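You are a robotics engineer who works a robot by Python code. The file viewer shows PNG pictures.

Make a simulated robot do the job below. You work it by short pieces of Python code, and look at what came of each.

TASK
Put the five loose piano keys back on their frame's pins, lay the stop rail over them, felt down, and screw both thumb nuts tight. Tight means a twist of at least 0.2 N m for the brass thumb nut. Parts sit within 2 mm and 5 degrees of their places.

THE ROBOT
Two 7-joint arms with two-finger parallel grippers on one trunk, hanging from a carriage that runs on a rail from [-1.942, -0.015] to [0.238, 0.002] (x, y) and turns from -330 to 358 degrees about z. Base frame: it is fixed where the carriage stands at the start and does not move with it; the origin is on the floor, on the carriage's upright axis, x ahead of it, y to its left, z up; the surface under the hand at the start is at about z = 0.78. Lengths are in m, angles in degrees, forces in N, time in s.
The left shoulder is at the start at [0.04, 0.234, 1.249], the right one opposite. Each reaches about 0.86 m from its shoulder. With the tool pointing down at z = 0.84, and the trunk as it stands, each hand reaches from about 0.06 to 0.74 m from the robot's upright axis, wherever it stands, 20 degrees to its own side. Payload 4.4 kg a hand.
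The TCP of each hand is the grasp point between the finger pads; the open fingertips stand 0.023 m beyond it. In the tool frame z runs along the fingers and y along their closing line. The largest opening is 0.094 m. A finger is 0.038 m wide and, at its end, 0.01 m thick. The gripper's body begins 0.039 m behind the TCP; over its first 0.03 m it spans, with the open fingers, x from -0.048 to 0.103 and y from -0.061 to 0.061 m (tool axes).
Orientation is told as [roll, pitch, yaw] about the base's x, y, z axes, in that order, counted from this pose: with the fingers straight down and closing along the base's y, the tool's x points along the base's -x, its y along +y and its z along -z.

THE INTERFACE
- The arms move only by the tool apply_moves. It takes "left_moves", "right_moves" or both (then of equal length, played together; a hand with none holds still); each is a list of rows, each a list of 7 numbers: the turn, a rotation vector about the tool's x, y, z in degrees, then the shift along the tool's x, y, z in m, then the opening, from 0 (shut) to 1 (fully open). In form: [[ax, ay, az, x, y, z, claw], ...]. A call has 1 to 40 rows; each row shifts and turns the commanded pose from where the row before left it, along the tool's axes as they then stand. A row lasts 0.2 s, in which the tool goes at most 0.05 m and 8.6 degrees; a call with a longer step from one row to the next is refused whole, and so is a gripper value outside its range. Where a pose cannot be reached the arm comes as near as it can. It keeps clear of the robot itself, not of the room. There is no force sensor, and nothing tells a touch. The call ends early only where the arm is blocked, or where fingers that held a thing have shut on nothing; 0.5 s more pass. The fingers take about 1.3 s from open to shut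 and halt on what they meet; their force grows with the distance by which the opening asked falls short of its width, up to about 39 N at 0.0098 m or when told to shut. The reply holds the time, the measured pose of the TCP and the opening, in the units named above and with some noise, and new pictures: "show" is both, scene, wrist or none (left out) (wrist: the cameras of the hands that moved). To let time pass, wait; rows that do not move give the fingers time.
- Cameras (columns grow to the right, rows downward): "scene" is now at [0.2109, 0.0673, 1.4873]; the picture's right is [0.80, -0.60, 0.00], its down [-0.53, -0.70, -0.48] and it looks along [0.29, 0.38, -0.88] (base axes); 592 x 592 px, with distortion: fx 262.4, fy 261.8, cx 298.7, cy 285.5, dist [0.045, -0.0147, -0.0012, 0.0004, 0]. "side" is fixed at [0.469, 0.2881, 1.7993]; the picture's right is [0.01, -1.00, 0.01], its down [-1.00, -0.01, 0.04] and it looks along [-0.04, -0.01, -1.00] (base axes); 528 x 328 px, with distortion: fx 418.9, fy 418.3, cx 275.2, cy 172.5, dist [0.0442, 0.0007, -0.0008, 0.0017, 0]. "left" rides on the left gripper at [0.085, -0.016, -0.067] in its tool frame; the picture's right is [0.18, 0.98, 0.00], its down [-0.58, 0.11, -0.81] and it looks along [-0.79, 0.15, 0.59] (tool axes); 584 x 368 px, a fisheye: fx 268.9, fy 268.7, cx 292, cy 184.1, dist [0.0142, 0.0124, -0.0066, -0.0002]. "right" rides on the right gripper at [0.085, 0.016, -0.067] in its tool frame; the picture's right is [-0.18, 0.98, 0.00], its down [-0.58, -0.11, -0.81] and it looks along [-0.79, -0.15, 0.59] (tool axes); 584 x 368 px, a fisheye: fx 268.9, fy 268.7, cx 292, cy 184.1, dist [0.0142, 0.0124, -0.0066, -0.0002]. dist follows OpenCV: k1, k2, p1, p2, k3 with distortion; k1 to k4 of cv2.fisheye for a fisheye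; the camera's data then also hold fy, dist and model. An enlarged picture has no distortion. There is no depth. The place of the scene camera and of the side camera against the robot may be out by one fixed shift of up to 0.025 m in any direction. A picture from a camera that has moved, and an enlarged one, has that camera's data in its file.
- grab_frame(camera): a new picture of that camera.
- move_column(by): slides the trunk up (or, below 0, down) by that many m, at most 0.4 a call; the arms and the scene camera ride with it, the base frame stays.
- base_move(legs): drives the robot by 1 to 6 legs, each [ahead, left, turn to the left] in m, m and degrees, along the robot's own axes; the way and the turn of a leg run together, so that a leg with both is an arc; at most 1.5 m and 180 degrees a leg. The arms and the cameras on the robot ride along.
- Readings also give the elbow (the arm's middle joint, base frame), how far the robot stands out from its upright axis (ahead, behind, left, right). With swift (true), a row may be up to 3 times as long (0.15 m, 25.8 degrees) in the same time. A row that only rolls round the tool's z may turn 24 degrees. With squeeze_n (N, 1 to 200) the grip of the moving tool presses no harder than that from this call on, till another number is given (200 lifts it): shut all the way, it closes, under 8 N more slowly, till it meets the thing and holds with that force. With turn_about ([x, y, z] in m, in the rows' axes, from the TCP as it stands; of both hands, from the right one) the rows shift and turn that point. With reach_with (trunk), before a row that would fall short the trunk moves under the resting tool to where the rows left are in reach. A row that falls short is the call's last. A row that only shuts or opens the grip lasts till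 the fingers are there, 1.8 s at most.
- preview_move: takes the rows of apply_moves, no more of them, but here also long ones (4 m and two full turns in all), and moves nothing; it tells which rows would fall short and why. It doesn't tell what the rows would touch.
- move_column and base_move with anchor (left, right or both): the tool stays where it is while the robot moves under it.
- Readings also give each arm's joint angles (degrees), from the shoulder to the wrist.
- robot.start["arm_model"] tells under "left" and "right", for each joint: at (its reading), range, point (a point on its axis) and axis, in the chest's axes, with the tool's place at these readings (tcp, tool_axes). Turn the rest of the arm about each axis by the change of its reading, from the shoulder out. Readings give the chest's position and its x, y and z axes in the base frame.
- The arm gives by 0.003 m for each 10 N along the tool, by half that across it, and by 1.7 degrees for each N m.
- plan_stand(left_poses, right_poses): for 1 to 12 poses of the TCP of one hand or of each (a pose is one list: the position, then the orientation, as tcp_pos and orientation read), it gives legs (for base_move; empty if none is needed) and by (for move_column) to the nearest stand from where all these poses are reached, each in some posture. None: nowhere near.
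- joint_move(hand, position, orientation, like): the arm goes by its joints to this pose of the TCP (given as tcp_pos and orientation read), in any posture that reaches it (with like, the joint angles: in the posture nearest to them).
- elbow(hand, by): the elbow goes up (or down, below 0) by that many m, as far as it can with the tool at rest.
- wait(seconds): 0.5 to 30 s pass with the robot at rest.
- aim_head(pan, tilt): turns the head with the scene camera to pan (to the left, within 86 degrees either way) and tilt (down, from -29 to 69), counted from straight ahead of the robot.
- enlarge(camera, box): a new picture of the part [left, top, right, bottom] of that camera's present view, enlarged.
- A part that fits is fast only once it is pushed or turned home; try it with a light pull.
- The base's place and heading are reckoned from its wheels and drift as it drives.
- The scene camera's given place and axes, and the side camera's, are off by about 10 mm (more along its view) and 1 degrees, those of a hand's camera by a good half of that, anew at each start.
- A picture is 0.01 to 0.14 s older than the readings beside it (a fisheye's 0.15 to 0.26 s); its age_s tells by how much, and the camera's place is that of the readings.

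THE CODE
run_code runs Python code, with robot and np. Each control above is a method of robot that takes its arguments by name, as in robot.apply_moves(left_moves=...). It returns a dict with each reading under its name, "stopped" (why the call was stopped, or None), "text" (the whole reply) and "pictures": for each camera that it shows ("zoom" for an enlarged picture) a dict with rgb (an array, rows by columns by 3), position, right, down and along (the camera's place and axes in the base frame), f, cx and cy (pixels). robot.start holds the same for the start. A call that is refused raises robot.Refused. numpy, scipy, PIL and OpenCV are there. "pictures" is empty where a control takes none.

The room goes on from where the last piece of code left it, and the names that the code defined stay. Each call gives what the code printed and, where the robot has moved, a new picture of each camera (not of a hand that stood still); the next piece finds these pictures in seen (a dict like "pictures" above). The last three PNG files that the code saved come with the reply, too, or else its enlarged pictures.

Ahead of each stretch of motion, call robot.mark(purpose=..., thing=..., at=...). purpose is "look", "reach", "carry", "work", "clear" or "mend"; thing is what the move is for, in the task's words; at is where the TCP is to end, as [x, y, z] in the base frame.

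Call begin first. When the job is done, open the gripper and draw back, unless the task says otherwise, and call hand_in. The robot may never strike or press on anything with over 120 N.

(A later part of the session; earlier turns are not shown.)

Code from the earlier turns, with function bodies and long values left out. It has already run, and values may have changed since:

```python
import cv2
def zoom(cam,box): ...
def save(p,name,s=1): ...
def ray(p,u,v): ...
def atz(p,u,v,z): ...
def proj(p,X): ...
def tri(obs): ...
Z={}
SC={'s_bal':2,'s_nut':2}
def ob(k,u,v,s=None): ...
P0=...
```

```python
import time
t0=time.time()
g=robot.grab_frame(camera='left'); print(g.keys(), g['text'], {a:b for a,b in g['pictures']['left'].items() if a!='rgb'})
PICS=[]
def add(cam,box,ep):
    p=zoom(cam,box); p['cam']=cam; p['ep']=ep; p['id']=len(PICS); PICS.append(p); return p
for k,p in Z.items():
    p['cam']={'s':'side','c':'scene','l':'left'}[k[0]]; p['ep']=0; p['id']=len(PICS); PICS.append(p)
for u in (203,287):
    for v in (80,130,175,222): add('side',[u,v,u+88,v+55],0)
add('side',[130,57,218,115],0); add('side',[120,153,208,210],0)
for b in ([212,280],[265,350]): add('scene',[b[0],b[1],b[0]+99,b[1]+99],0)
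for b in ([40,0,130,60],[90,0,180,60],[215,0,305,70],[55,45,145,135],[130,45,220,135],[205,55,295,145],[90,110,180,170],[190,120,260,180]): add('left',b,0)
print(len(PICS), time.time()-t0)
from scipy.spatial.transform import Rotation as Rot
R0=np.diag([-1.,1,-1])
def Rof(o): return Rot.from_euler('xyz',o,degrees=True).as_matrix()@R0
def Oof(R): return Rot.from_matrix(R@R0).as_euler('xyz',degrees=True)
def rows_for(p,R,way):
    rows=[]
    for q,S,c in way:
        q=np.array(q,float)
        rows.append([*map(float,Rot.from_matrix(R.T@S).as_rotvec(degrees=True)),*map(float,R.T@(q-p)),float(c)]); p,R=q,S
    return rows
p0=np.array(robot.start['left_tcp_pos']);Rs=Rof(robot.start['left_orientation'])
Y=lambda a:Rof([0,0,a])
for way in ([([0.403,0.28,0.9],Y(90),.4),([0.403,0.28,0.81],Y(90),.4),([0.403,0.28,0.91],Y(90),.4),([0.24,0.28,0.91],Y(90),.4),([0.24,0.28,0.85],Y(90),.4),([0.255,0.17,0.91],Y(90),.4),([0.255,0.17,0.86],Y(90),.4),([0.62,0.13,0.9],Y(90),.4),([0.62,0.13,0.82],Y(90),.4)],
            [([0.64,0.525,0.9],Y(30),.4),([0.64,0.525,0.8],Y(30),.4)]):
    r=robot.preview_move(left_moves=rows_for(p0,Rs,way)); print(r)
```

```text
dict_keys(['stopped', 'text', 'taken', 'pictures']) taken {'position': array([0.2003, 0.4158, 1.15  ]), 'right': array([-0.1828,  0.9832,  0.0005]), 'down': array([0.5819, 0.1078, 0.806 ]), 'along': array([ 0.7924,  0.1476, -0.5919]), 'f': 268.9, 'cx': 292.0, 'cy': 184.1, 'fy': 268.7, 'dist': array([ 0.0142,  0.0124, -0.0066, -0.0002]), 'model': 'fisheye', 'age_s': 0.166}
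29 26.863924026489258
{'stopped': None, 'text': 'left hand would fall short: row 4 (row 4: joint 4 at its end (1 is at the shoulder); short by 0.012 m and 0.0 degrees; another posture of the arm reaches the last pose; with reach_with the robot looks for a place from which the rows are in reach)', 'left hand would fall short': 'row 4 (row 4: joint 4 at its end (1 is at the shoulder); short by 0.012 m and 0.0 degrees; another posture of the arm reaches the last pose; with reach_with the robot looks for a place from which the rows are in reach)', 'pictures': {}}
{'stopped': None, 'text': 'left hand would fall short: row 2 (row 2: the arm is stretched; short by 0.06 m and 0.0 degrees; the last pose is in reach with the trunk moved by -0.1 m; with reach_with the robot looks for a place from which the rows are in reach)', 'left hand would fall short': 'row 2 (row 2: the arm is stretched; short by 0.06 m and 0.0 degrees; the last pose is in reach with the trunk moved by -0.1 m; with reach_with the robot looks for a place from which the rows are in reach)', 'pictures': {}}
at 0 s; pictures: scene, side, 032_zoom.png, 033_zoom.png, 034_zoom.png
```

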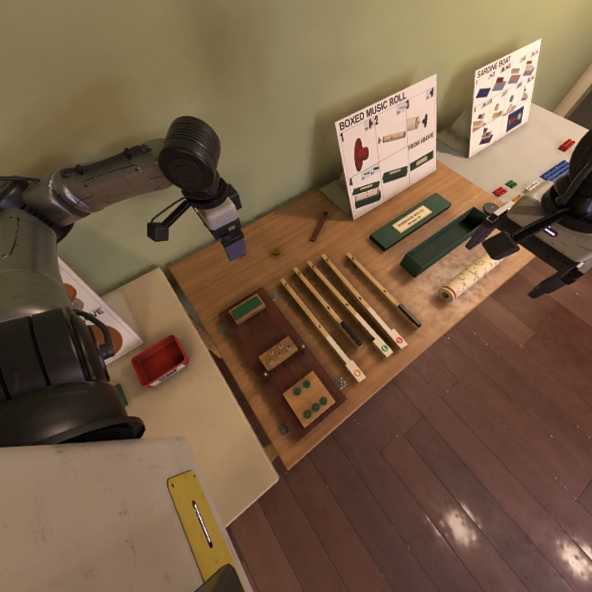

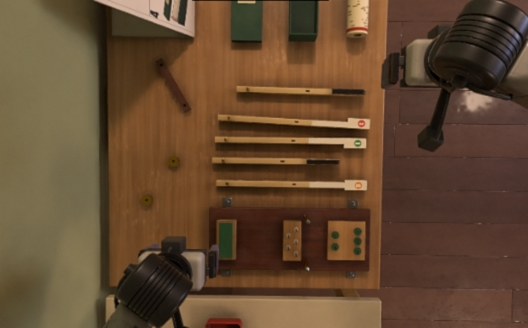

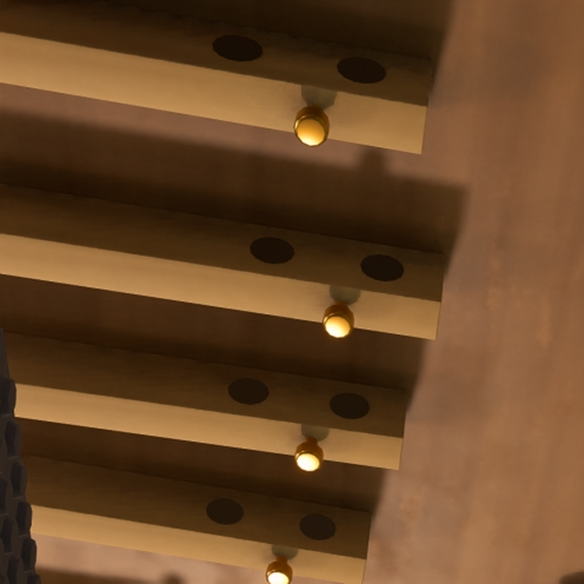

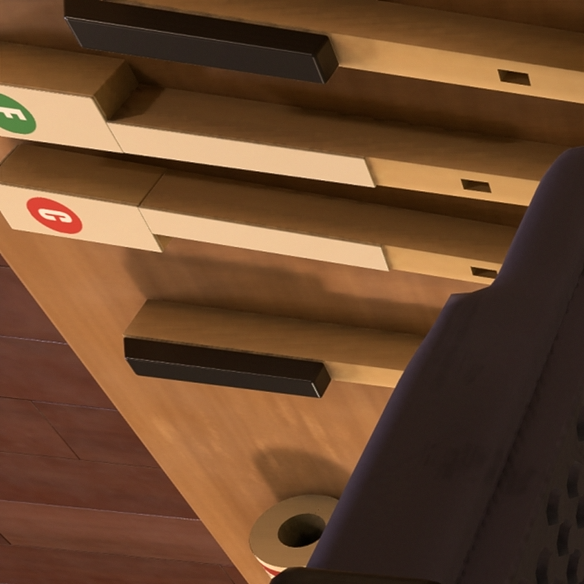

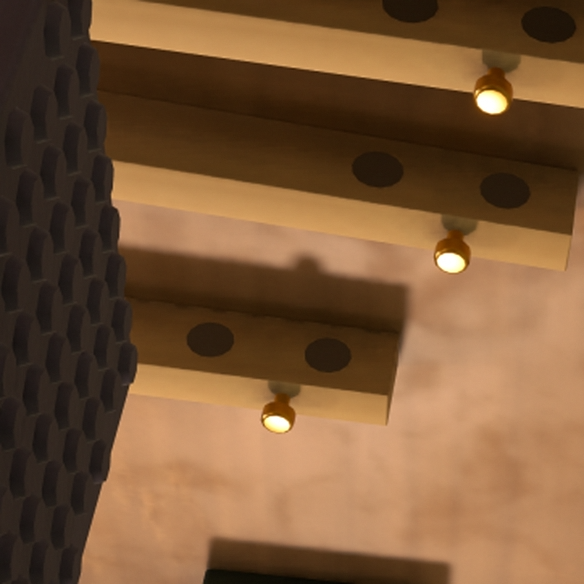

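```python
from scipy.optimize import least_squares
from scipy import ndimage as ndi
CAL={c:np.zeros(6) for c in('side','scene','left')}
EP={}   # (cam,ep)-> small pose correction
def Rcam(p):
    M=np.stack([p['right'],p['down'],p['along']],1); U,_,V=np.linalg.svd(M); return U@V
def campose(p,cal=None,ep=None):
    cal=CAL[p['cam']] if cal is None else cal
    if '_R' not in p: p['_R']=Rcam(p)
    R=p['_R']; e=EP.get((p['cam'],p['ep']),np.zeros(6)) if ep is None else ep
    return p['position']+R@cal[3:]+e[3:], Rot.from_rotvec(e[:3]).as_matrix()@R@Rot.from_rotvec(cal[:3]).as_matrix()
def cp(p):
    o,R=campose(p); q=dict(p); q.update(position=o,right=R[:,0],down=R[:,1],along=R[:,2]); return q
def pj(p,X):
    o,R=campose(p); c=(np.atleast_2d(X)-o)@R
    return np.stack([p['f']*c[:,0]/c[:,2]+p['cx'],p['f']*c[:,1]/c[:,2]+p['cy']],1)
OBS={}  # (name,picid)->(u,v,sigma)
for k,v in P0.items():
    for a in v:
        p,u,w=ob(*a); OBS[(k,p['id'])]=(u,w,1.5)
PT={k:tri([ob(*a) for a in v])[0] for k,v in P0.items()}
LEVEL=[['wE','wDs','wD','wCs','wC'],['b1','b2','b3','b4'],['nut1','nut2'],['r1','r2'],['slD','slB1','slE','slC','slB2'],['studP','studM'],['tE','tD','tC']]
SIG_EP=(np.radians(0.05),0.0003)
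def BA(verbose=True):
    cnt={}
    for (k,i) in OBS: cnt.setdefault(k,set()).add((PICS[i]['cam'],PICS[i]['ep'] if PICS[i]['cam']!='side' else 0))
    names=[k for k in PT if len(cnt.get(k,()))>=2]; ni={k:i for i,k in enumerate(names)}
    ob_=[(k,i) for (k,i) in OBS if k in ni]
    cams=list(CAL); eps=sorted({(PICS[i]['cam'],PICS[i]['ep']) for k,i in ob_ if PICS[i]['cam']!='side'})
    groups={}
    for n,(k,i) in enumerate(ob_): groups.setdefault((PICS[i]['cam'],PICS[i]['ep']),[]).append(n)
    pi=np.array([ni[k] for k,i in ob_]); uv=np.array([OBS[o] for o in ob_]); K=np.array([[PICS[i]['f'],PICS[i]['cx'],PICS[i]['cy']] for k,i in ob_])
    x0=np.concatenate([CAL[c] for c in cams]+[EP.get(e,np.zeros(6)) for e in eps]+[PT[k] for k in names])
    nc=6*len(cams); ne=nc+6*len(eps)
    pri={'side':[np.radians(1)]*3+[.02]*3,'scene':[np.radians(1)]*3+[.02]*3,'left':[np.radians(.4)]*3+[.004]*3}
    def f(x):
        X=x[ne:].reshape(-1,3); r=np.zeros((len(ob_),2))
        for g,idx in groups.items():
            c=cams.index(g[0]); e=x[nc+6*eps.index(g):][:6] if g in eps else np.zeros(6)
            o,R=campose(PICS[ob_[idx[0]][1]],x[6*c:6*c+6],e); C=(X[pi[idx]]-o)@R
            r[idx]=(K[idx,:1]*C[:,:2]/C[:,2:]+K[idx,1:]-uv[idx,:2])/uv[idx,2:]
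        n=np.linalg.norm(r,axis=1,keepdims=True)+1e-9; f.raw=r*uv[:,2:]
        r=r*np.sqrt(4*np.log1p(n**2/4))/n
        out=[r.ravel()]+[x[6*i:6*i+6]/pri[c] for i,c in enumerate(cams)]
        out.append((x[nc:ne].reshape(-1,6)/np.repeat(SIG_EP,3)).ravel())
        for L in LEVEL:
            z=X[[ni[k] for k in L if k in ni],2]
            if len(z): out.append((z-z.mean())/.0001)
        return np.concatenate(out)
    s=least_squares(f,x0,x_scale=1e-3,max_nfev=60); x=s.x; f(x)
    sd=np.sqrt(np.diag(np.linalg.pinv(s.jac.T@s.jac)))
    for i,c in enumerate(cams):
        CAL[c]=x[6*i:6*i+6].copy(); print(c,np.degrees(CAL[c][:3]).round(2),(CAL[c][3:]*1e3).round(1),'sd',np.degrees(sd[6*i:6*i+3]).round(2),(sd[6*i+3:6*i+6]*1e3).round(1))
    for i,e in enumerate(eps):
        EP[e]=x[nc+6*i:nc+6*i+6].copy()
        if verbose: print(e,np.degrees(EP[e][:3]).round(2),(EP[e][3:]*1e3).round(2),'n',len(groups[e]),'med px',np.median(np.linalg.norm(f.raw[groups[e]],axis=1)).round(2))
    for i,k in enumerate(names): PT[k]=x[ne+3*i:ne+3*i+3].copy()
    e=np.linalg.norm(f.raw,axis=1); print('n',len(e),'median px',np.median(e).round(2),'worst',[(ob_[i],e[i].round(1)) for i in np.argsort(-e/uv[:,2])[:8]])
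    return dict(zip(ob_,f.raw))
def BA0():
    global OBS
    keep=dict(OBS); OBS={k:(u,v,s*10) for k,(u,v,s) in keep.items()}; BA(False); OBS=keep; return BA()
res=BA0()
for k in PT: print(k,PT[k])
```

```text
side [ 0.14 -0.02 -0.01] [ 0.4 -2.6 -1.6] sd [0.77 0.76 0.81] [13.7 13.9 17.4]
scene [-0.09 -0.23 -0.22] [-3.  -0.2  2.5] sd [0.78 0.81 0.84] [11.9 12.2 13.9]
left [-0.01 -0.04  0.03] [-0.1 -0.  -0.1] sd [0.39 0.39 0.39] [3.9 4.  3.9]
n 65 median px 0.68 worst [(('nut1', 6), np.float64(2.8)), (('r2', 2), np.float64(2.5)), (('r1', 2), np.float64(2.2)), (('r2', 6), np.float64(2.1)), (('nut1', 4), np.float64(1.6)), (('r2', 3), np.float64(1.6)), (('b1', 0), np.float64(1.5)), (('f1', 1), np.float64(1.5))]
side [ 0.12 -0.24 -0.43] [ 4.6 -2.7  2.2] sd [0.53 0.53 0.38] [ 9.7 10.2 15.8]
scene [-0.29 -0.65 -0.72] [ 1.9 -2.3  0.2] sd [0.4  0.48 0.39] [ 8.   6.2 10.3]
left [-0.1  -0.19  0.12] [ 0.2 -0.1 -0.2] sd [0.31 0.35 0.35] [3.9 3.9 3.9]
('left', 0) [ 0. -0. -0.] [-0.  0.  0.] n 20 med px 0.38
('scene', 0) [-0.  0.  0.] [0. 0. 0.] n 22 med px 0.31
n 65 median px 0.29 worst [(('b2', 0), np.float64(1.4)), (('b1', 0), np.float64(0.9)), (('b3', 0), np.float64(0.9)), (('b4', 1), np.float64(0.8)), (('b2', 1), np.float64(0.8)), (('b1', 5), np.float64(0.7)), (('b3', 1), np.float64(0.7)), (('b4', 5), np.float64(0.7))]
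wE [0.2971 0.2285 0.8153]
wDs [0.283  0.2465 0.8153]
wD [0.2689 0.2284 0.8153]
wCs [0.2545 0.2465 0.8153]
wC [0.2405 0.2285 0.8153]
tE [0.2973 0.2282 0.8453]
tD [0.2687 0.2283 0.8453]
tC [0.2404 0.2284 0.8453]
studP [0.3231 0.2044 0.866 ]
studM [0.2147 0.2041 0.8659]
b1 [0.3147 0.2583 0.8126]
b2 [0.3149 0.2171 0.8126]
b3 [0.2228 0.2165 0.8126]
b4 [0.2227 0.2583 0.8126]
f1 [0.315  0.1514 0.7996]
nut1 [0.4539 0.5256 0.7874]
nut2 [0.3588 0.5893 0.7874]
r1 [0.5877 0.4994 0.7845]
r2 [0.6823 0.555  0.7845]
slD [0.4027 0.235  0.7967]
slB1 [0.4578 0.2629 0.7967]
slE [0.5074 0.2392 0.7967]
slC [0.5517 0.232  0.7967]
at 0 s; pictures: none, as the robot has not moved
```

```python
a=zoom('scene',[170,175,269,274]); b=zoom('scene',[455,200,592,310]); c=zoom('side',[370,35,458,100])
save(np.hstack([a['rgb'],b['rgb']]),'a.png',1.3)
a=add('left',[110,90,230,240],0); b=add('left',[360,120,480,270],0)
save(np.hstack([a['rgb'],b['rgb']]),'b.png',1.3)
save(np.hstack([PICS[21]['rgb'],PICS[22]['rgb']]),'c.png',1.3)
print(a['id'],b['id'])
```

```text
29 30
at 0 s; pictures: a.png, b.png, c.png
```

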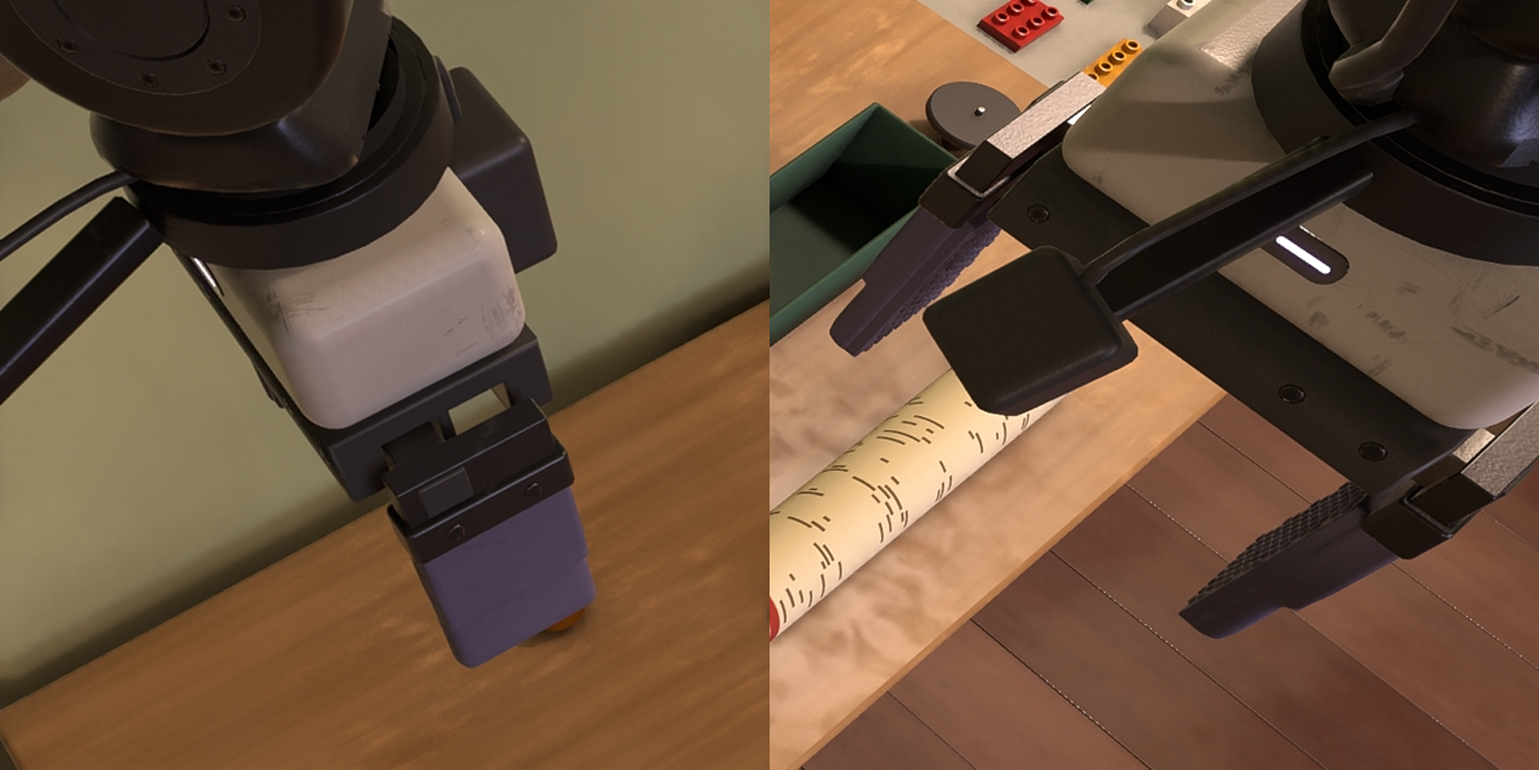

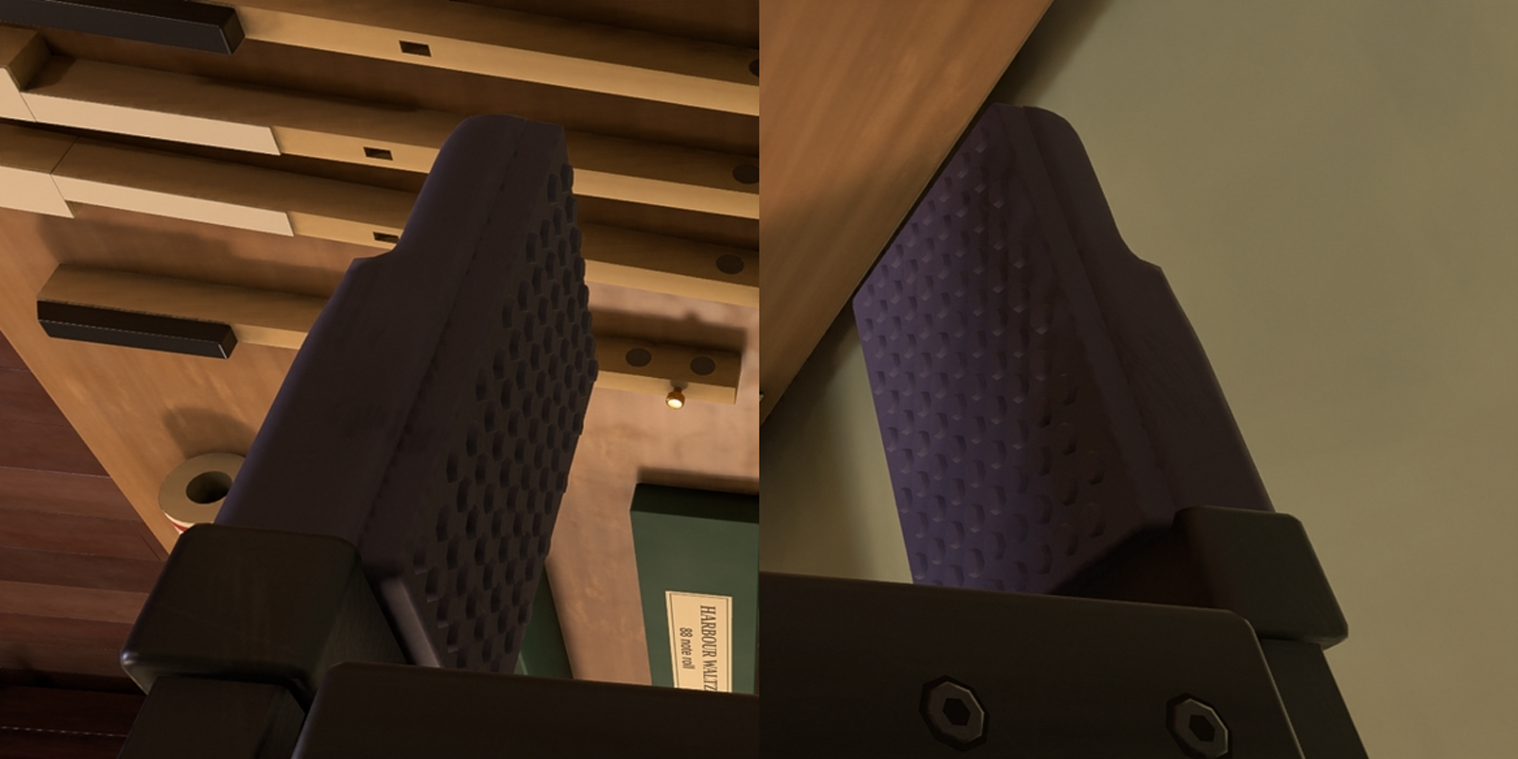

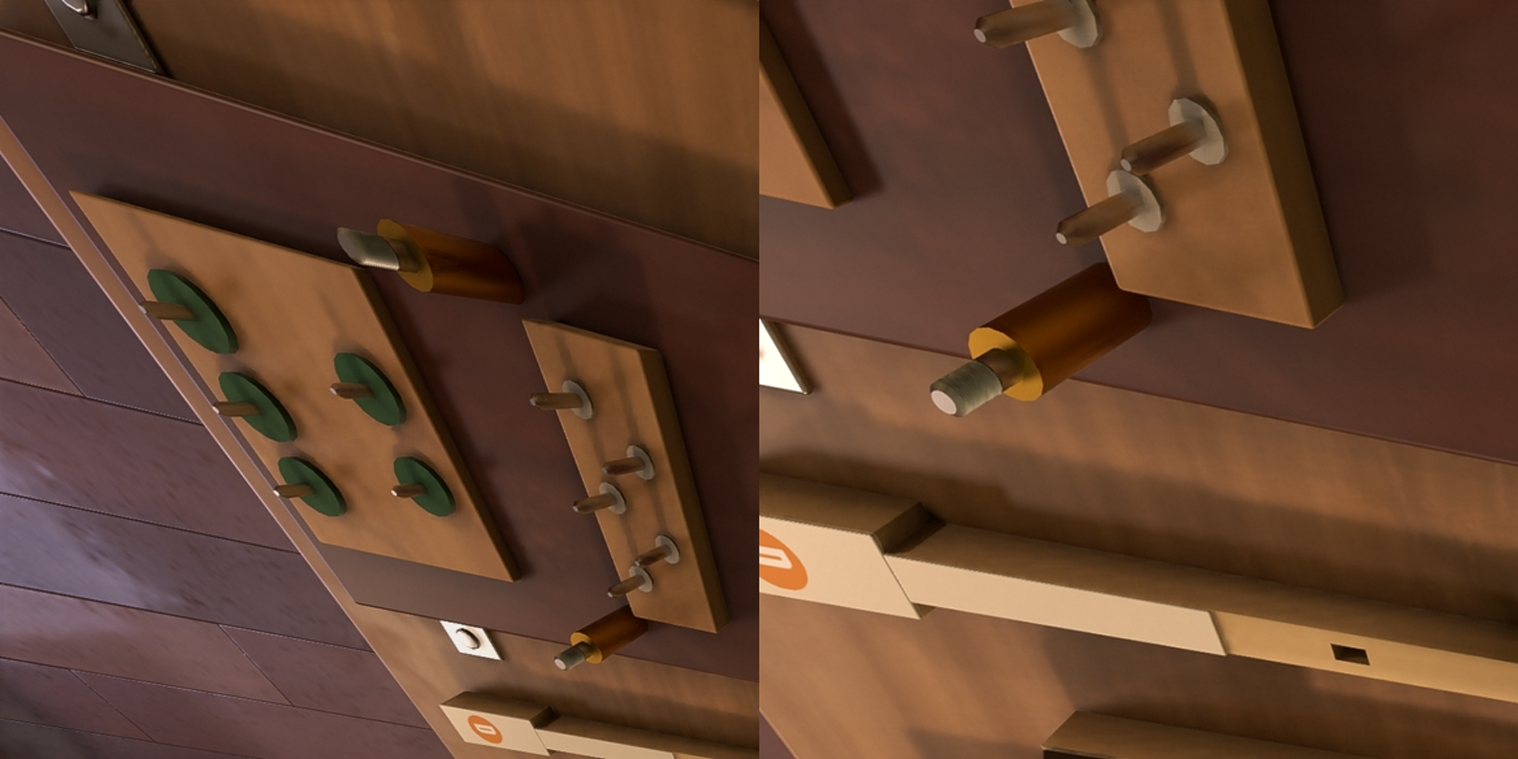

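```python
def put(i,s,d,off=(0,0),sig=0.7):
    for k,(u,v) in d.items():
        OBS[(k,i)]=((u-off[0]+.5)/s-.5,(v-off[1]+.5)/s-.5,sig)
def init(z=0.8):
    for k in {k for k,i in OBS}:
        o=[(cp(PICS[i]),*OBS[(kk,i)][:2]) for kk,i in OBS if kk==k]
        if len({(p['cam'],p['ep']) for p,_,_ in o})>1: PT[k]=tri(o)[0]
        elif k not in PT: PT[k]=atz(*o[0],z)
def az(i,s,u,v,z,off=(0,0)): return atz(cp(PICS[i]),(u-off[0]+.5)/s-.5,(v-off[1]+.5)/s-.5,z)
OBS={k:(u,v,0.7) for k,(u,v,s) in OBS.items()}
put(21,1.3,dict(ftC=(141,308),ftD=(216,408),ftE=(277,490),ftCs=(333,390),ftDs=(395,491),tC=(533,401),tCs=(606,471),f1=(512,581)))
put(22,1.3,dict(tD=(980,36),tDs=(1126,165),tE=(1061,239),studP=(944,402),b1=(1313,327),b2=(1121,288),slD=(1351,654),ivD1=(1213,612),ivD2=(1227,655)),off=(759.2,0))
put(1,1.7,dict(ftDs=(627,642),ftCs=(530,718),ftE=(799,815),ftD=(717,881),ftC=(634,950),gDs=(625,653),gCs=(530,726),gE=(794,821),gD=(715,885),gC=(634,953),tDs=(354,239),tCs=(257,308),f4=(384,753)))
put(0,2,dict(gDs=(801,281),gCs=(799,392),gE=(1012,247),gD=(1010,339),gC=(1008,431),ftDs=(811,294),ftCs=(808,407),ftE=(1025,259),ftD=(1022,352),ftC=(1020,445),tDs=(366,306),tCs=(364,422),f4=(729,511)))
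put(8,1.7,dict(ivD1=(570,939),ivD2=(606,916)))
LEVEL+= [['ftC','ftD','ftE'],['gC','gD','gE','gCs','gDs'],['f1','f4']]; LEVEL[6]+=['tCs','tDs']
init(); res=BA()
for k in sorted(PT): print(k,PT[k])
zt=PT['slD'][2]
back={'D':[(101,360),(135,338)],'B1':[(231,245),(264,224)],'E':[(371,177),(403,156)],'C':[(517,110),(550,90)],'B2':[(771,95),(803,75)]}
sl={k:PT['sl'+k] for k in('D','B1','E','C')}; sl['B2']=az(7,1.7,578,13,zt)
for k,v in back.items():
    a,b=[az(8,1.7,*q,zt) for q in v]; m=(a+b)/2; d=m-sl[k]
    print(k,'slot',sl[k],'w',np.linalg.norm(a-b).round(4),'back',np.linalg.norm(d).round(4),'yaw',np.degrees(np.arctan2(d[1],d[0])).round(2))
print('D head',[az(7,1.7,*q,zt+.001) for q in[(180,763),(247,711),(386,883),(317,939)]])
print('E head',[az(7,1.7,*q,zt+.001) for q in[(458,518),(519,472),(662,629),(598,680)]])
print('C head',[az(7,1.7,*q,zt+.001) for q in[(609,436),(672,392),(808,548),(745,597)]])
print('B1 cap',[az(7,1.7,*q,zt+.012) for q in[(133,331),(161,313),(347,527),(317,549)]])
print('B2 cap',[az(7,1.7,*q,zt+.012) for q in[(722,152),(748,133),(946,333),(919,356)]])
print('slot',[az(8,1.7,*q,zt) for q in[(485,817),(500,807),(519,832),(504,843)]])
```

```text
side [-0.11 -0.42 -0.48] [ 7.5 -6.   5.2] sd [0.28 0.32 0.35] [ 6.6  7.9 15.4]
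scene [-0.3  -0.97 -0.65] [ 5.6 -2.8  0.7] sd [0.27 0.3  0.33] [ 6.8  5.  10.2]
left [-0.15 -0.24  0.09] [ 0.4 -0.1 -0.4] sd [0.2  0.32 0.3 ] [3.9 3.9 3.9]
('left', 0) [-0. -0. -0.] [-0.  0.  0.] n 37 med px 0.35
('scene', 0) [0. 0. 0.] [ 0. -0.  0.] n 37 med px 0.28
n 110 median px 0.3 worst [(('b2', 0), np.float64(1.8)), (('ftC', 21), np.float64(1.4)), (('ivD1', 8), np.float64(1.1)), (('b3', 0), np.float64(1.0)), (('tC', 1), np.float64(0.9)), (('tE', 5), np.float64(0.9)), (('f1', 0), np.float64(0.9)), (('ftC', 0), np.float64(0.8))]
b1 [0.3145 0.2585 0.8135]
b2 [0.3148 0.2175 0.8135]
b3 [0.2228 0.2167 0.8135]
b4 [0.2226 0.2585 0.8135]
f1 [0.3148 0.1518 0.801 ]
f4 [0.2231 0.1517 0.801 ]
ftC [0.2454 0.0818 0.8212]
ftCs [0.2549 0.1352 0.822 ]
ftD [0.2691 0.0821 0.8212]
ftDs [0.2831 0.1352 0.8214]
ftE [0.2926 0.082  0.8211]
gC [0.2455 0.0819 0.8052]
gCs [0.2548 0.1353 0.8052]
gD [0.2692 0.0821 0.8052]
gDs [0.283  0.1353 0.8052]
gE [0.2926 0.082  0.8052]
ivD1 [0.3967 0.1996 0.7977]
ivD2 [0.4089 0.199  0.7981]
nut1 [0.4526 0.5248 0.7898]
nut2 [0.358  0.5881 0.7898]
r1 [0.5856 0.4986 0.787 ]
r2 [0.6797 0.554  0.7871]
slB1 [0.4571 0.2632 0.7977]
slC [0.5506 0.2324 0.7977]
slD [0.4022 0.2355 0.7977]
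slE [0.5065 0.2395 0.7977]
studM [0.215  0.2042 0.8669]
studP [0.3231 0.2045 0.867 ]
tC [0.2403 0.2285 0.846 ]
tCs [0.2547 0.2468 0.8459]
tD [0.2689 0.2285 0.846 ]
tDs [0.283  0.2466 0.846 ]
tE [0.2973 0.2284 0.8459]
wC [0.2405 0.2287 0.8162]
wCs [0.2544 0.2467 0.8162]
wD [0.2688 0.2286 0.8162]
wDs [0.2829 0.2466 0.8162]
wE [0.2969 0.2287 0.8162]
D slot [0.4022 0.2355 0.7977] w 0.0124 back 0.185 yaw 89.97
B1 slot [0.4571 0.2632 0.7977] w 0.0125 back 0.167 yaw 90.08
E slot [0.5065 0.2395 0.7977] w 0.0127 back 0.1853 yaw 90.11
C slot [0.5506 0.2324 0.7977] w 0.0131 back 0.1852 yaw 87.64
B2 slot [0.6232 0.2073 0.7977] w 0.0131 back 0.1673 yaw 89.07
D head [array([0.3911, 0.1143, 0.7987]), array([0.4133, 0.1141, 0.7987]), array([0.413 , 0.0625, 0.7987]), array([0.3905, 0.0628, 0.7987])]
E head [array([0.4911, 0.119 , 0.7987]), array([0.5128, 0.1185, 0.7987]), array([0.513 , 0.0668, 0.7987]), array([0.4905, 0.0672, 0.7987])]
C head [array([0.539 , 0.1115, 0.7987]), array([0.5613, 0.1103, 0.7987]), array([0.5589, 0.0594, 0.7987]), array([0.5363, 0.06  , 0.7987])]
B1 cap [array([0.4524, 0.2066, 0.8097]), array([0.4617, 0.2061, 0.8097]), array([0.4621, 0.1333, 0.8097]), array([0.452 , 0.1336, 0.8097])]
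B2 cap [array([0.6173, 0.1504, 0.8097]), array([0.6273, 0.1502, 0.8097]), array([0.6265, 0.0781, 0.8097]), array([0.6158, 0.078 , 0.8097])]
slot [array([0.4001, 0.24  , 0.7977]), array([0.4051, 0.2398, 0.7977]), array([0.4048, 0.2312, 0.7977]), array([0.3996, 0.2311, 0.7977])]
at 0 s; pictures: none, as the robot has not moved
```

```python
from scipy.spatial.transform import Slerp
CMD=dict(p=np.array([0.286,0.433,1.081]),R=Y(0),c=1.0)
EPN=[0]; READ={0:robot.start}; CMDS={0:dict(CMD)}
def path(way,v=0.16,w=32,rad=0.03,nmin=2):
    pts=[(CMD['p'],CMD['R'],CMD['c'])]+[(np.array(p,float),R,c) for p,R,c in way]
    n=len(pts); Pp=np.array([p for p,_,_ in pts]); u=np.linspace(0,n-1,400*(n-1)+1)
    pos=np.stack([np.interp(u,np.arange(n),Pp[:,i]) for i in range(3)],1)
    L=np.linalg.norm(np.diff(Pp,axis=0),axis=1)+1e-9
    for j in range(1,n-1):
        a=min(rad/L[j-1],.5); b=min(rad/L[j],.5); m=(u>j-a)&(u<j+b)
        t=np.where(u[m]<j,.5*(u[m]-j+a)/a,.5+.5*(u[m]-j)/b)[:,None]
        A=Pp[j]+(Pp[j-1]-Pp[j])*a; B=Pp[j]+(Pp[j+1]-Pp[j])*b
        pos[m]=(1-t)**2*A+2*t*(1-t)*Pp[j]+t**2*B
    sl=Slerp(np.arange(n),Rot.from_matrix([R for _,R,_ in pts])); rr=sl(u)
    da=np.degrees((rr[:-1].inv()*rr[1:]).magnitude()); dp=np.linalg.norm(np.diff(pos,axis=0),axis=1)
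    T=np.concatenate([[0],np.cumsum(np.maximum(dp/v,da/w)+1e-9)])
    N=max(nmin,int(np.ceil(T[-1]/.2+1.5))); wts=np.minimum(1,np.minimum(np.arange(N)+.8,N-np.arange(N)-.2)/2.0)
    s=np.cumsum(wts)/wts.sum()*T[-1]; uu=np.clip(np.interp(s,T,u),0,n-1); uu[-1]=n-1
    return [(np.array([np.interp(x,u,pos[:,i]) for i in range(3)]),sl(x).as_matrix(),float(np.interp(x,np.arange(n),[c for _,_,c in pts]))) for x in uu]
def log(r):
    EPN[0]+=1; READ[EPN[0]]=r; CMDS[EPN[0]]=dict(CMD)
    print('ep',EPN[0],'t',r['time_s'],'stopped',r['stopped'],'tcp',r['left_tcp_pos'],r['left_orientation'],'gap',r['left_finger_gap'],'cmd',CMD['p'],Oof(CMD['R']).round(2),'\n  q',r['left_joint angles'],'elbow',r['left_elbow'],'chest',r['chest position'])
    ex=[k for k in r if k not in robot.start]
    if ex or r['stopped']: print({k:r[k] for k in ex})
    return r
def run(W,**kw):
    r=robot.apply_moves(left_moves=rows_for(CMD['p'],CMD['R'],W),**kw)
    CMD.update(p=np.array(W[-1][0],float),R=W[-1][1],c=W[-1][2]); return log(r)
def prev(W): print(robot.preview_move(left_moves=rows_for(CMD['p'],CMD['R'],W))['text'])
robot.mark(purpose='reach',thing='piano key D',at=[0.402,0.284,0.862])
log(robot.move_column(by=0.055)); CMD['p']=CMD['p']+[0,0,0.055]
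W=path([([0.402,0.284,0.90],Y(85),.45),([0.402,0.284,0.862],Y(90),.38)],w=38); print(len(W))
prev(W+[([0.402,0.284,0.805],Y(90),.4),([0.402,0.284,0.915],Y(90),.4),([0.24,0.28,0.915],Y(90),.4),([0.24,0.28,0.845],Y(90),.4),([0.255,0.17,0.925],Y(90),.4),([0.255,0.17,0.86],Y(90),.4),([0.62,0.13,0.9],Y(90),.4),([0.622,0.13,0.82],Y(90),.4)])
```

```text
ep 1 t 1.3 stopped None tcp [0.2861, 0.4331, 1.1361] [-0.1, 0.2, -0.1] gap 0.0939 cmd [0.286 0.433 1.081] [0. 0. 0.] 
  q [-25.5, 71.2, 34.8, 137.3, 84.2, -107.7, 36.9] elbow [0.019, 0.5955, 1.2041] chest [-0.0011, -0.0002, 1.3046]
14
left hand would fall short: row 11, 12, 13, 14, 15, 16, 17, 18, 19, 20, 21, 22 (row 11: joint 1, 2 at its end (1 is at the shoulder); short by 0.023 m and 6.0 degrees; another posture of the arm reaches the last pose; with reach_with the robot looks for a place from which the rows are in reach)
at 1 s; pictures: scene, right, left, side
```

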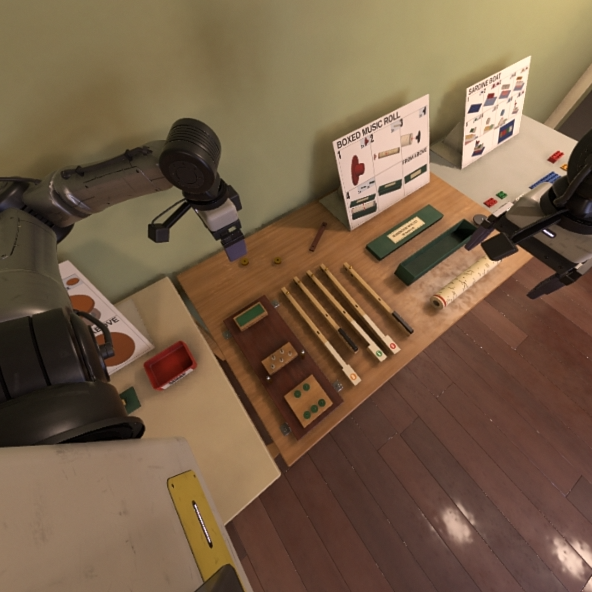

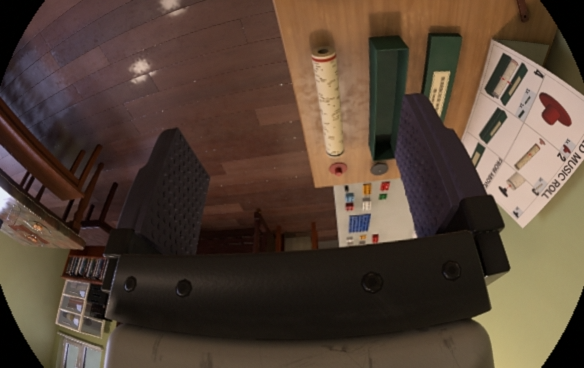

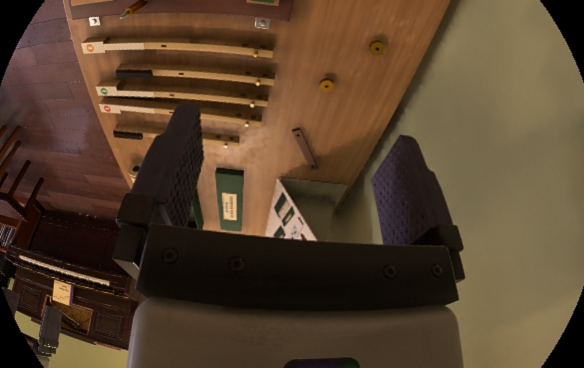

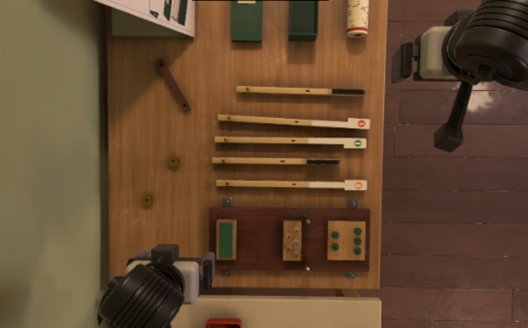

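```python
AM=robot.start['arm_model']['left']
def FK(q,chest):
    R=np.eye(3);t=np.zeros(3);el=None
    for j in range(7):
        a=np.array(AM['axis'][j]);a=a/np.linalg.norm(a);p=np.array(AM['point'][j])
        if j==3: el=R@p+t
        S=Rot.from_rotvec(a*np.radians(q[j]-AM['at'][j])).as_matrix()
        t=R@(p-S@p)+t; R=R@S
    return R@AM['tcp']+t+chest,R@np.array(AM['tool_axes']).T,el+chest
def IK(p,R,ez,chest,q0):
    def f(q):
        a,b,e=FK(q,chest); return np.r_[a-p,Rot.from_matrix(b@R.T).as_rotvec()*.3,(e[2]-chest[2]-ez)*.1]
    s=least_squares(f,q0); return s.x,np.abs(s.fun).max(),FK(s.x,chest)[2]
ch=np.array(READ[1]['chest position']); q0=np.array(READ[1]['left_joint angles'])
print(FK(q0,ch))
for p in([0.402,0.284,0.81],[0.24,0.28,0.915],[0.255,0.17,0.86],[0.622,0.13,0.82]):
    for ez in(0,-.1,-.18,-.25):
        q,e,el=IK(np.array(p),Y(90),ez,ch,q0); print(p,ez,q.round(0),round(e,4),el.round(2))
for yw in(90,60,0,-90):
    W=path([([0.402,0.284,0.90],Y(yw*.95),.45),([0.402,0.284,0.862],Y(yw),.38)],w=38); print(yw,len(W))
    prev(W+[(p,Y(yw),.4) for p in([0.402,0.284,0.805],[0.402,0.284,0.915],[0.24,0.28,0.915],[0.24,0.28,0.845],[0.255,0.17,0.925],[0.255,0.17,0.86],[0.62,0.13,0.9],[0.622,0.13,0.82])])
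```

```text
(array([0.2848, 0.4324, 1.134 ]), array([[-1.    , -0.0003, -0.001 ],
       [-0.0003,  1.    , -0.0024],
       [ 0.001 , -0.0024, -1.    ]]), array([0.0174, 0.5945, 1.1999]))
[0.402, 0.284, 0.81] 0 [  94.    8. -181.  101.    0.   -7.  262.] 0.0006 [0.41 0.29 1.3 ]
[0.402, 0.284, 0.81] -0.1 [  73.   46. -126.  101.   62.  -47.  160.] 0.0 [0.3  0.49 1.2 ]
[0.402, 0.284, 0.81] -0.18 [ 45.  52. -86. 101.  54. -65. 146.] 0.0 [0.22 0.51 1.12]
[0.402, 0.284, 0.81] -0.25 [ 22.  46. -53. 101.  45. -79. 134.] 0.0 [0.16 0.49 1.05]
[0.24, 0.28, 0.915] 0 [-84. 131.  22. 139.  36. -50. 198.] 0.0 [0.3  0.51 1.3 ]
[0.24, 0.28, 0.915] -0.1 [  55.   69. -106.  139.   43.  -71.  170.] 0.0 [0.17 0.57 1.2 ]
[0.24, 0.28, 0.915] -0.18 [  7.  64. -50. 139.  42. -86. 154.] 0.0 [0.08 0.56 1.12]
[0.24, 0.28, 0.915] -0.25 [-13.  50. -24. 139.  37. -98. 139.] 0.0 [0.01 0.51 1.05]
[0.255, 0.17, 0.86] 0 [-85. 183.  11. 129.  18. -35. 259.] 0.0 [0.41 0.21 1.3 ]
[0.255, 0.17, 0.86] -0.1 [  76.   34. -137.  129.   41.  -60.  204.] 0.0 [0.35 0.43 1.2 ]
[0.255, 0.17, 0.86] -0.18 [  53.   45. -108.  129.   40.  -76.  184.] 0.0 [0.26 0.48 1.12]
[0.255, 0.17, 0.86] -0.25 [ 26.  46. -76. 129.  35. -89. 168.] 0.0 [0.17 0.48 1.05]
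[0.622, 0.13, 0.82] 0 [  82.  -10. -181.   44.  180.  -38.  100.] 0.0084 [0.4  0.17 1.22]
[0.622, 0.13, 0.82] -0.1 [  79.    0. -152.   43.  137.  -43.  118.] 0.0 [0.4  0.22 1.2 ]
[0.622, 0.13, 0.82] -0.18 [ 61.  11. -91.  43.  74. -66. 125.] 0.0 [0.37 0.28 1.12]
[0.622, 0.13, 0.82] -0.25 [ 44.   2. -34.  43.  24. -82. 111.] 0.0 [0.32 0.23 1.05]
90 14
left hand would fall short: row 11, 12, 13, 14, 15, 16, 17, 18, 19, 20, 21, 22 (row 11: joint 1, 2 at its end (1 is at the shoulder); short by 0.023 m and 6.0 degrees; another posture of the arm reaches the last pose; with reach_with the robot looks for a place from which the rows are in reach)
60 13
left hand would fall short: row 10, 11, 12, 13, 14, 15, 16, 17, 18, 19, 20, 21 (row 10: joint 1, 2 at its end (1 is at the shoulder); short by 0.02 m and 4.0 degrees; another posture of the arm reaches the last pose; with reach_with the robot looks for a place from which the rows are in reach)
0 13
left hand would fall short: row 10, 11, 12, 13, 14, 15, 16, 17, 18, 19, 20, 21 (row 10: joint 1, 2 at its end (1 is at the shoulder); short by 0.02 m and 0.0 degrees; another posture of the arm reaches the last pose; with reach_with the robot looks for a place from which the rows are in reach)
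-90 14
left hand would fall short: row 11, 12, 13, 14, 15, 16, 17, 18, 19, 20, 21, 22 (row 11: joint 1, 2 at its end (1 is at the shoulder); short by 0.023 m and 6.0 degrees; another posture of the arm reaches the last pose; with reach_with the robot looks for a place from which the rows are in reach)
at 1 s; pictures: scene, side
```

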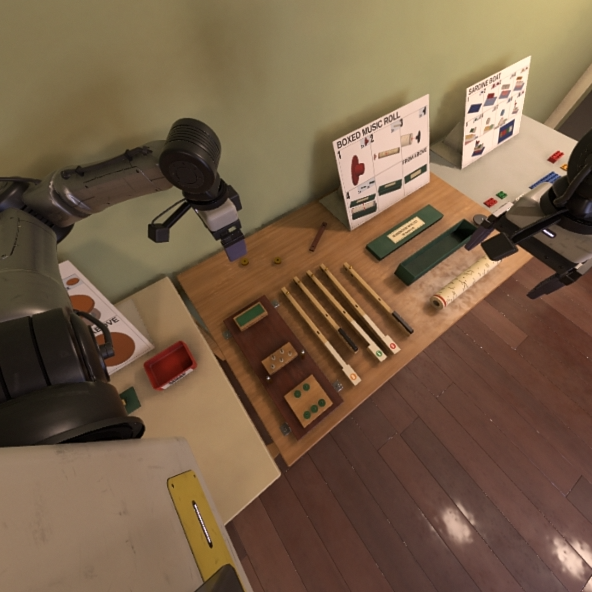

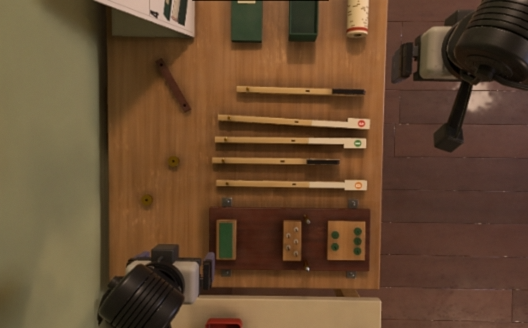

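```python
tgt=np.array([0.402,0.284,0.885])
q1,e,el=IK(tgt,Y(90),-.26,ch,np.array([22,46,-53,101,45,-79,134.])); print(q1,e,el)
low=9
for s in np.linspace(0,1,9):
    a,b,c=FK(q0+(q1-q0)*s,ch); print(a.round(3),Oof(b).round(0),c.round(3)); low=min(low,a[2])
if low>0.87:
    robot.mark(purpose='reach',thing='piano key D',at=tgt.tolist())
    r=robot.joint_move(hand='left',position=tgt.tolist(),orientation=[0,0,90],like=q1.tolist())
    CMD.update(p=tgt,R=Y(90)); log(r)
```

```text
[ 16.9027  44.8054 -37.9817 111.3837  45.4265 -94.2715 131.7127] 4.819282202195296e-07 [0.1437 0.4844 1.0446]
[0.285 0.432 1.134] [-0.  0.  0.] [0.017 0.594 1.2  ]
[0.299 0.433 1.101] [-2.  1. 15.] [0.021 0.586 1.174]
[0.313 0.428 1.067] [-3.  2. 28.] [0.029 0.576 1.15 ]
[0.328 0.417 1.032] [-3.  4. 41.] [0.04  0.565 1.126]
[0.343 0.399 0.998] [-2.  5. 53.] [0.055 0.551 1.104]
[0.358 0.376 0.965] [-1.  5. 64.] [0.074 0.536 1.084]
[0.373 0.348 0.935] [ 0.  4. 74.] [0.095 0.52  1.067]
[0.388 0.317 0.908] [ 1.  2. 82.] [0.118 0.503 1.054]
[0.402 0.284 0.885] [ 0. -0. 90.] [0.144 0.484 1.045]
ep 2 t 4.0 stopped None tcp [0.4024, 0.2838, 0.8844] [0.2, -0.1, 89.9] gap 0.0939 cmd [0.402 0.284 0.885] [ 0.  0. 90.] 
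  q [15.9, 44.0, -36.5, 111.5, 44.7, -95.2, 130.9] elbow [0.14, 0.4811, 1.0407] chest [-0.0, 0.0, 1.3045]
at 4 s; pictures: scene, left, side
```

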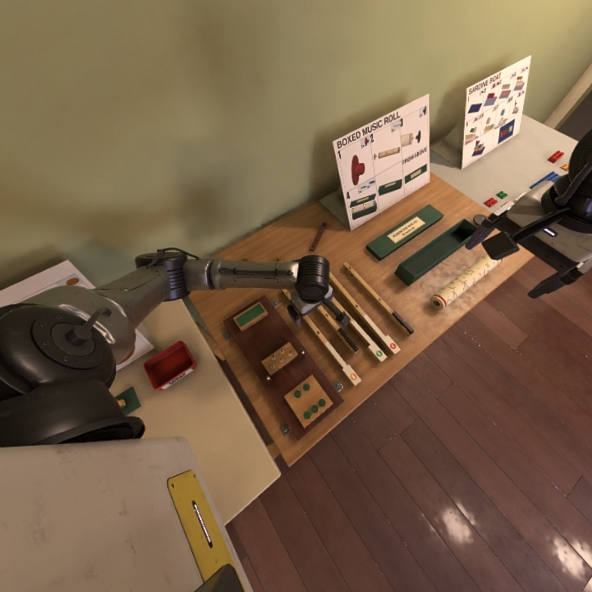

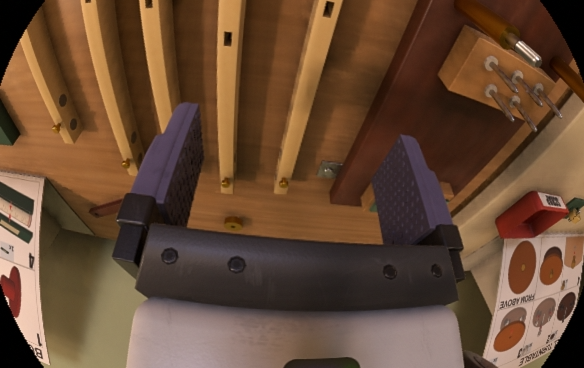

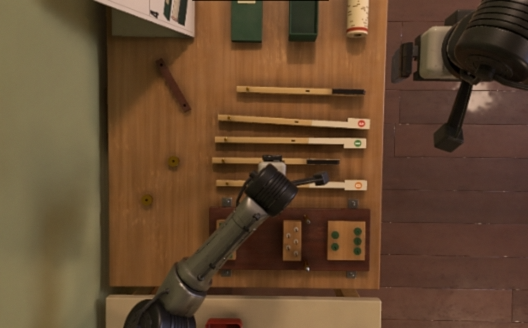

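```python
def two(a,b,name,s=1.3):
    A,B=a['rgb'],b['rgb']; h=max(A.shape[0],B.shape[0])
    A=cv2.resize(np.pad(A,((0,h-A.shape[0]),(0,0),(0,0))),None,fx=s,fy=s,interpolation=cv2.INTER_CUBIC); B=cv2.resize(np.pad(B,((0,h-B.shape[0]),(0,0),(0,0))),None,fx=s,fy=s,interpolation=cv2.INTER_CUBIC)
    save(np.hstack([A,B]),name); print(name,a.get('id'),b.get('id'),'off',A.shape[1],'f',a.get('f'),b.get('f'))
e=EPN[0]
two(add('left',[470,30,565,130],e),add('left',[430,20,500,100],e),'a.png')
two(add('left',[210,0,345,60],e),add('left',[70,0,170,50],e),'b.png')
two(add('left',[205,150,350,240],e),add('left',[40,110,150,225],e),'c.png')
print({a:b for a,b in PICS[-1].items() if a!='rgb'})
```

```text
a.png 31 32 off 759 f 306.3 1044.9
b.png 33 34 off 759 f 959.4 720.7
c.png 35 36 off 759 f 1039.6 741.5
{'position': array([0.4172, 0.1991, 0.9536]), 'right': array([-0.9831, -0.1832,  0.0016]), 'down': array([-0.107 ,  0.5811,  0.8068]), 'along': array([-0.1488,  0.793 , -0.5909]), 'f': 741.5, 'cx': 1014.5, 'cy': 360.9, 'age_s': 0.163, 'cam': 'left', 'ep': 2, 'id': 36}
at 4 s; pictures: a.png, b.png, c.png
```

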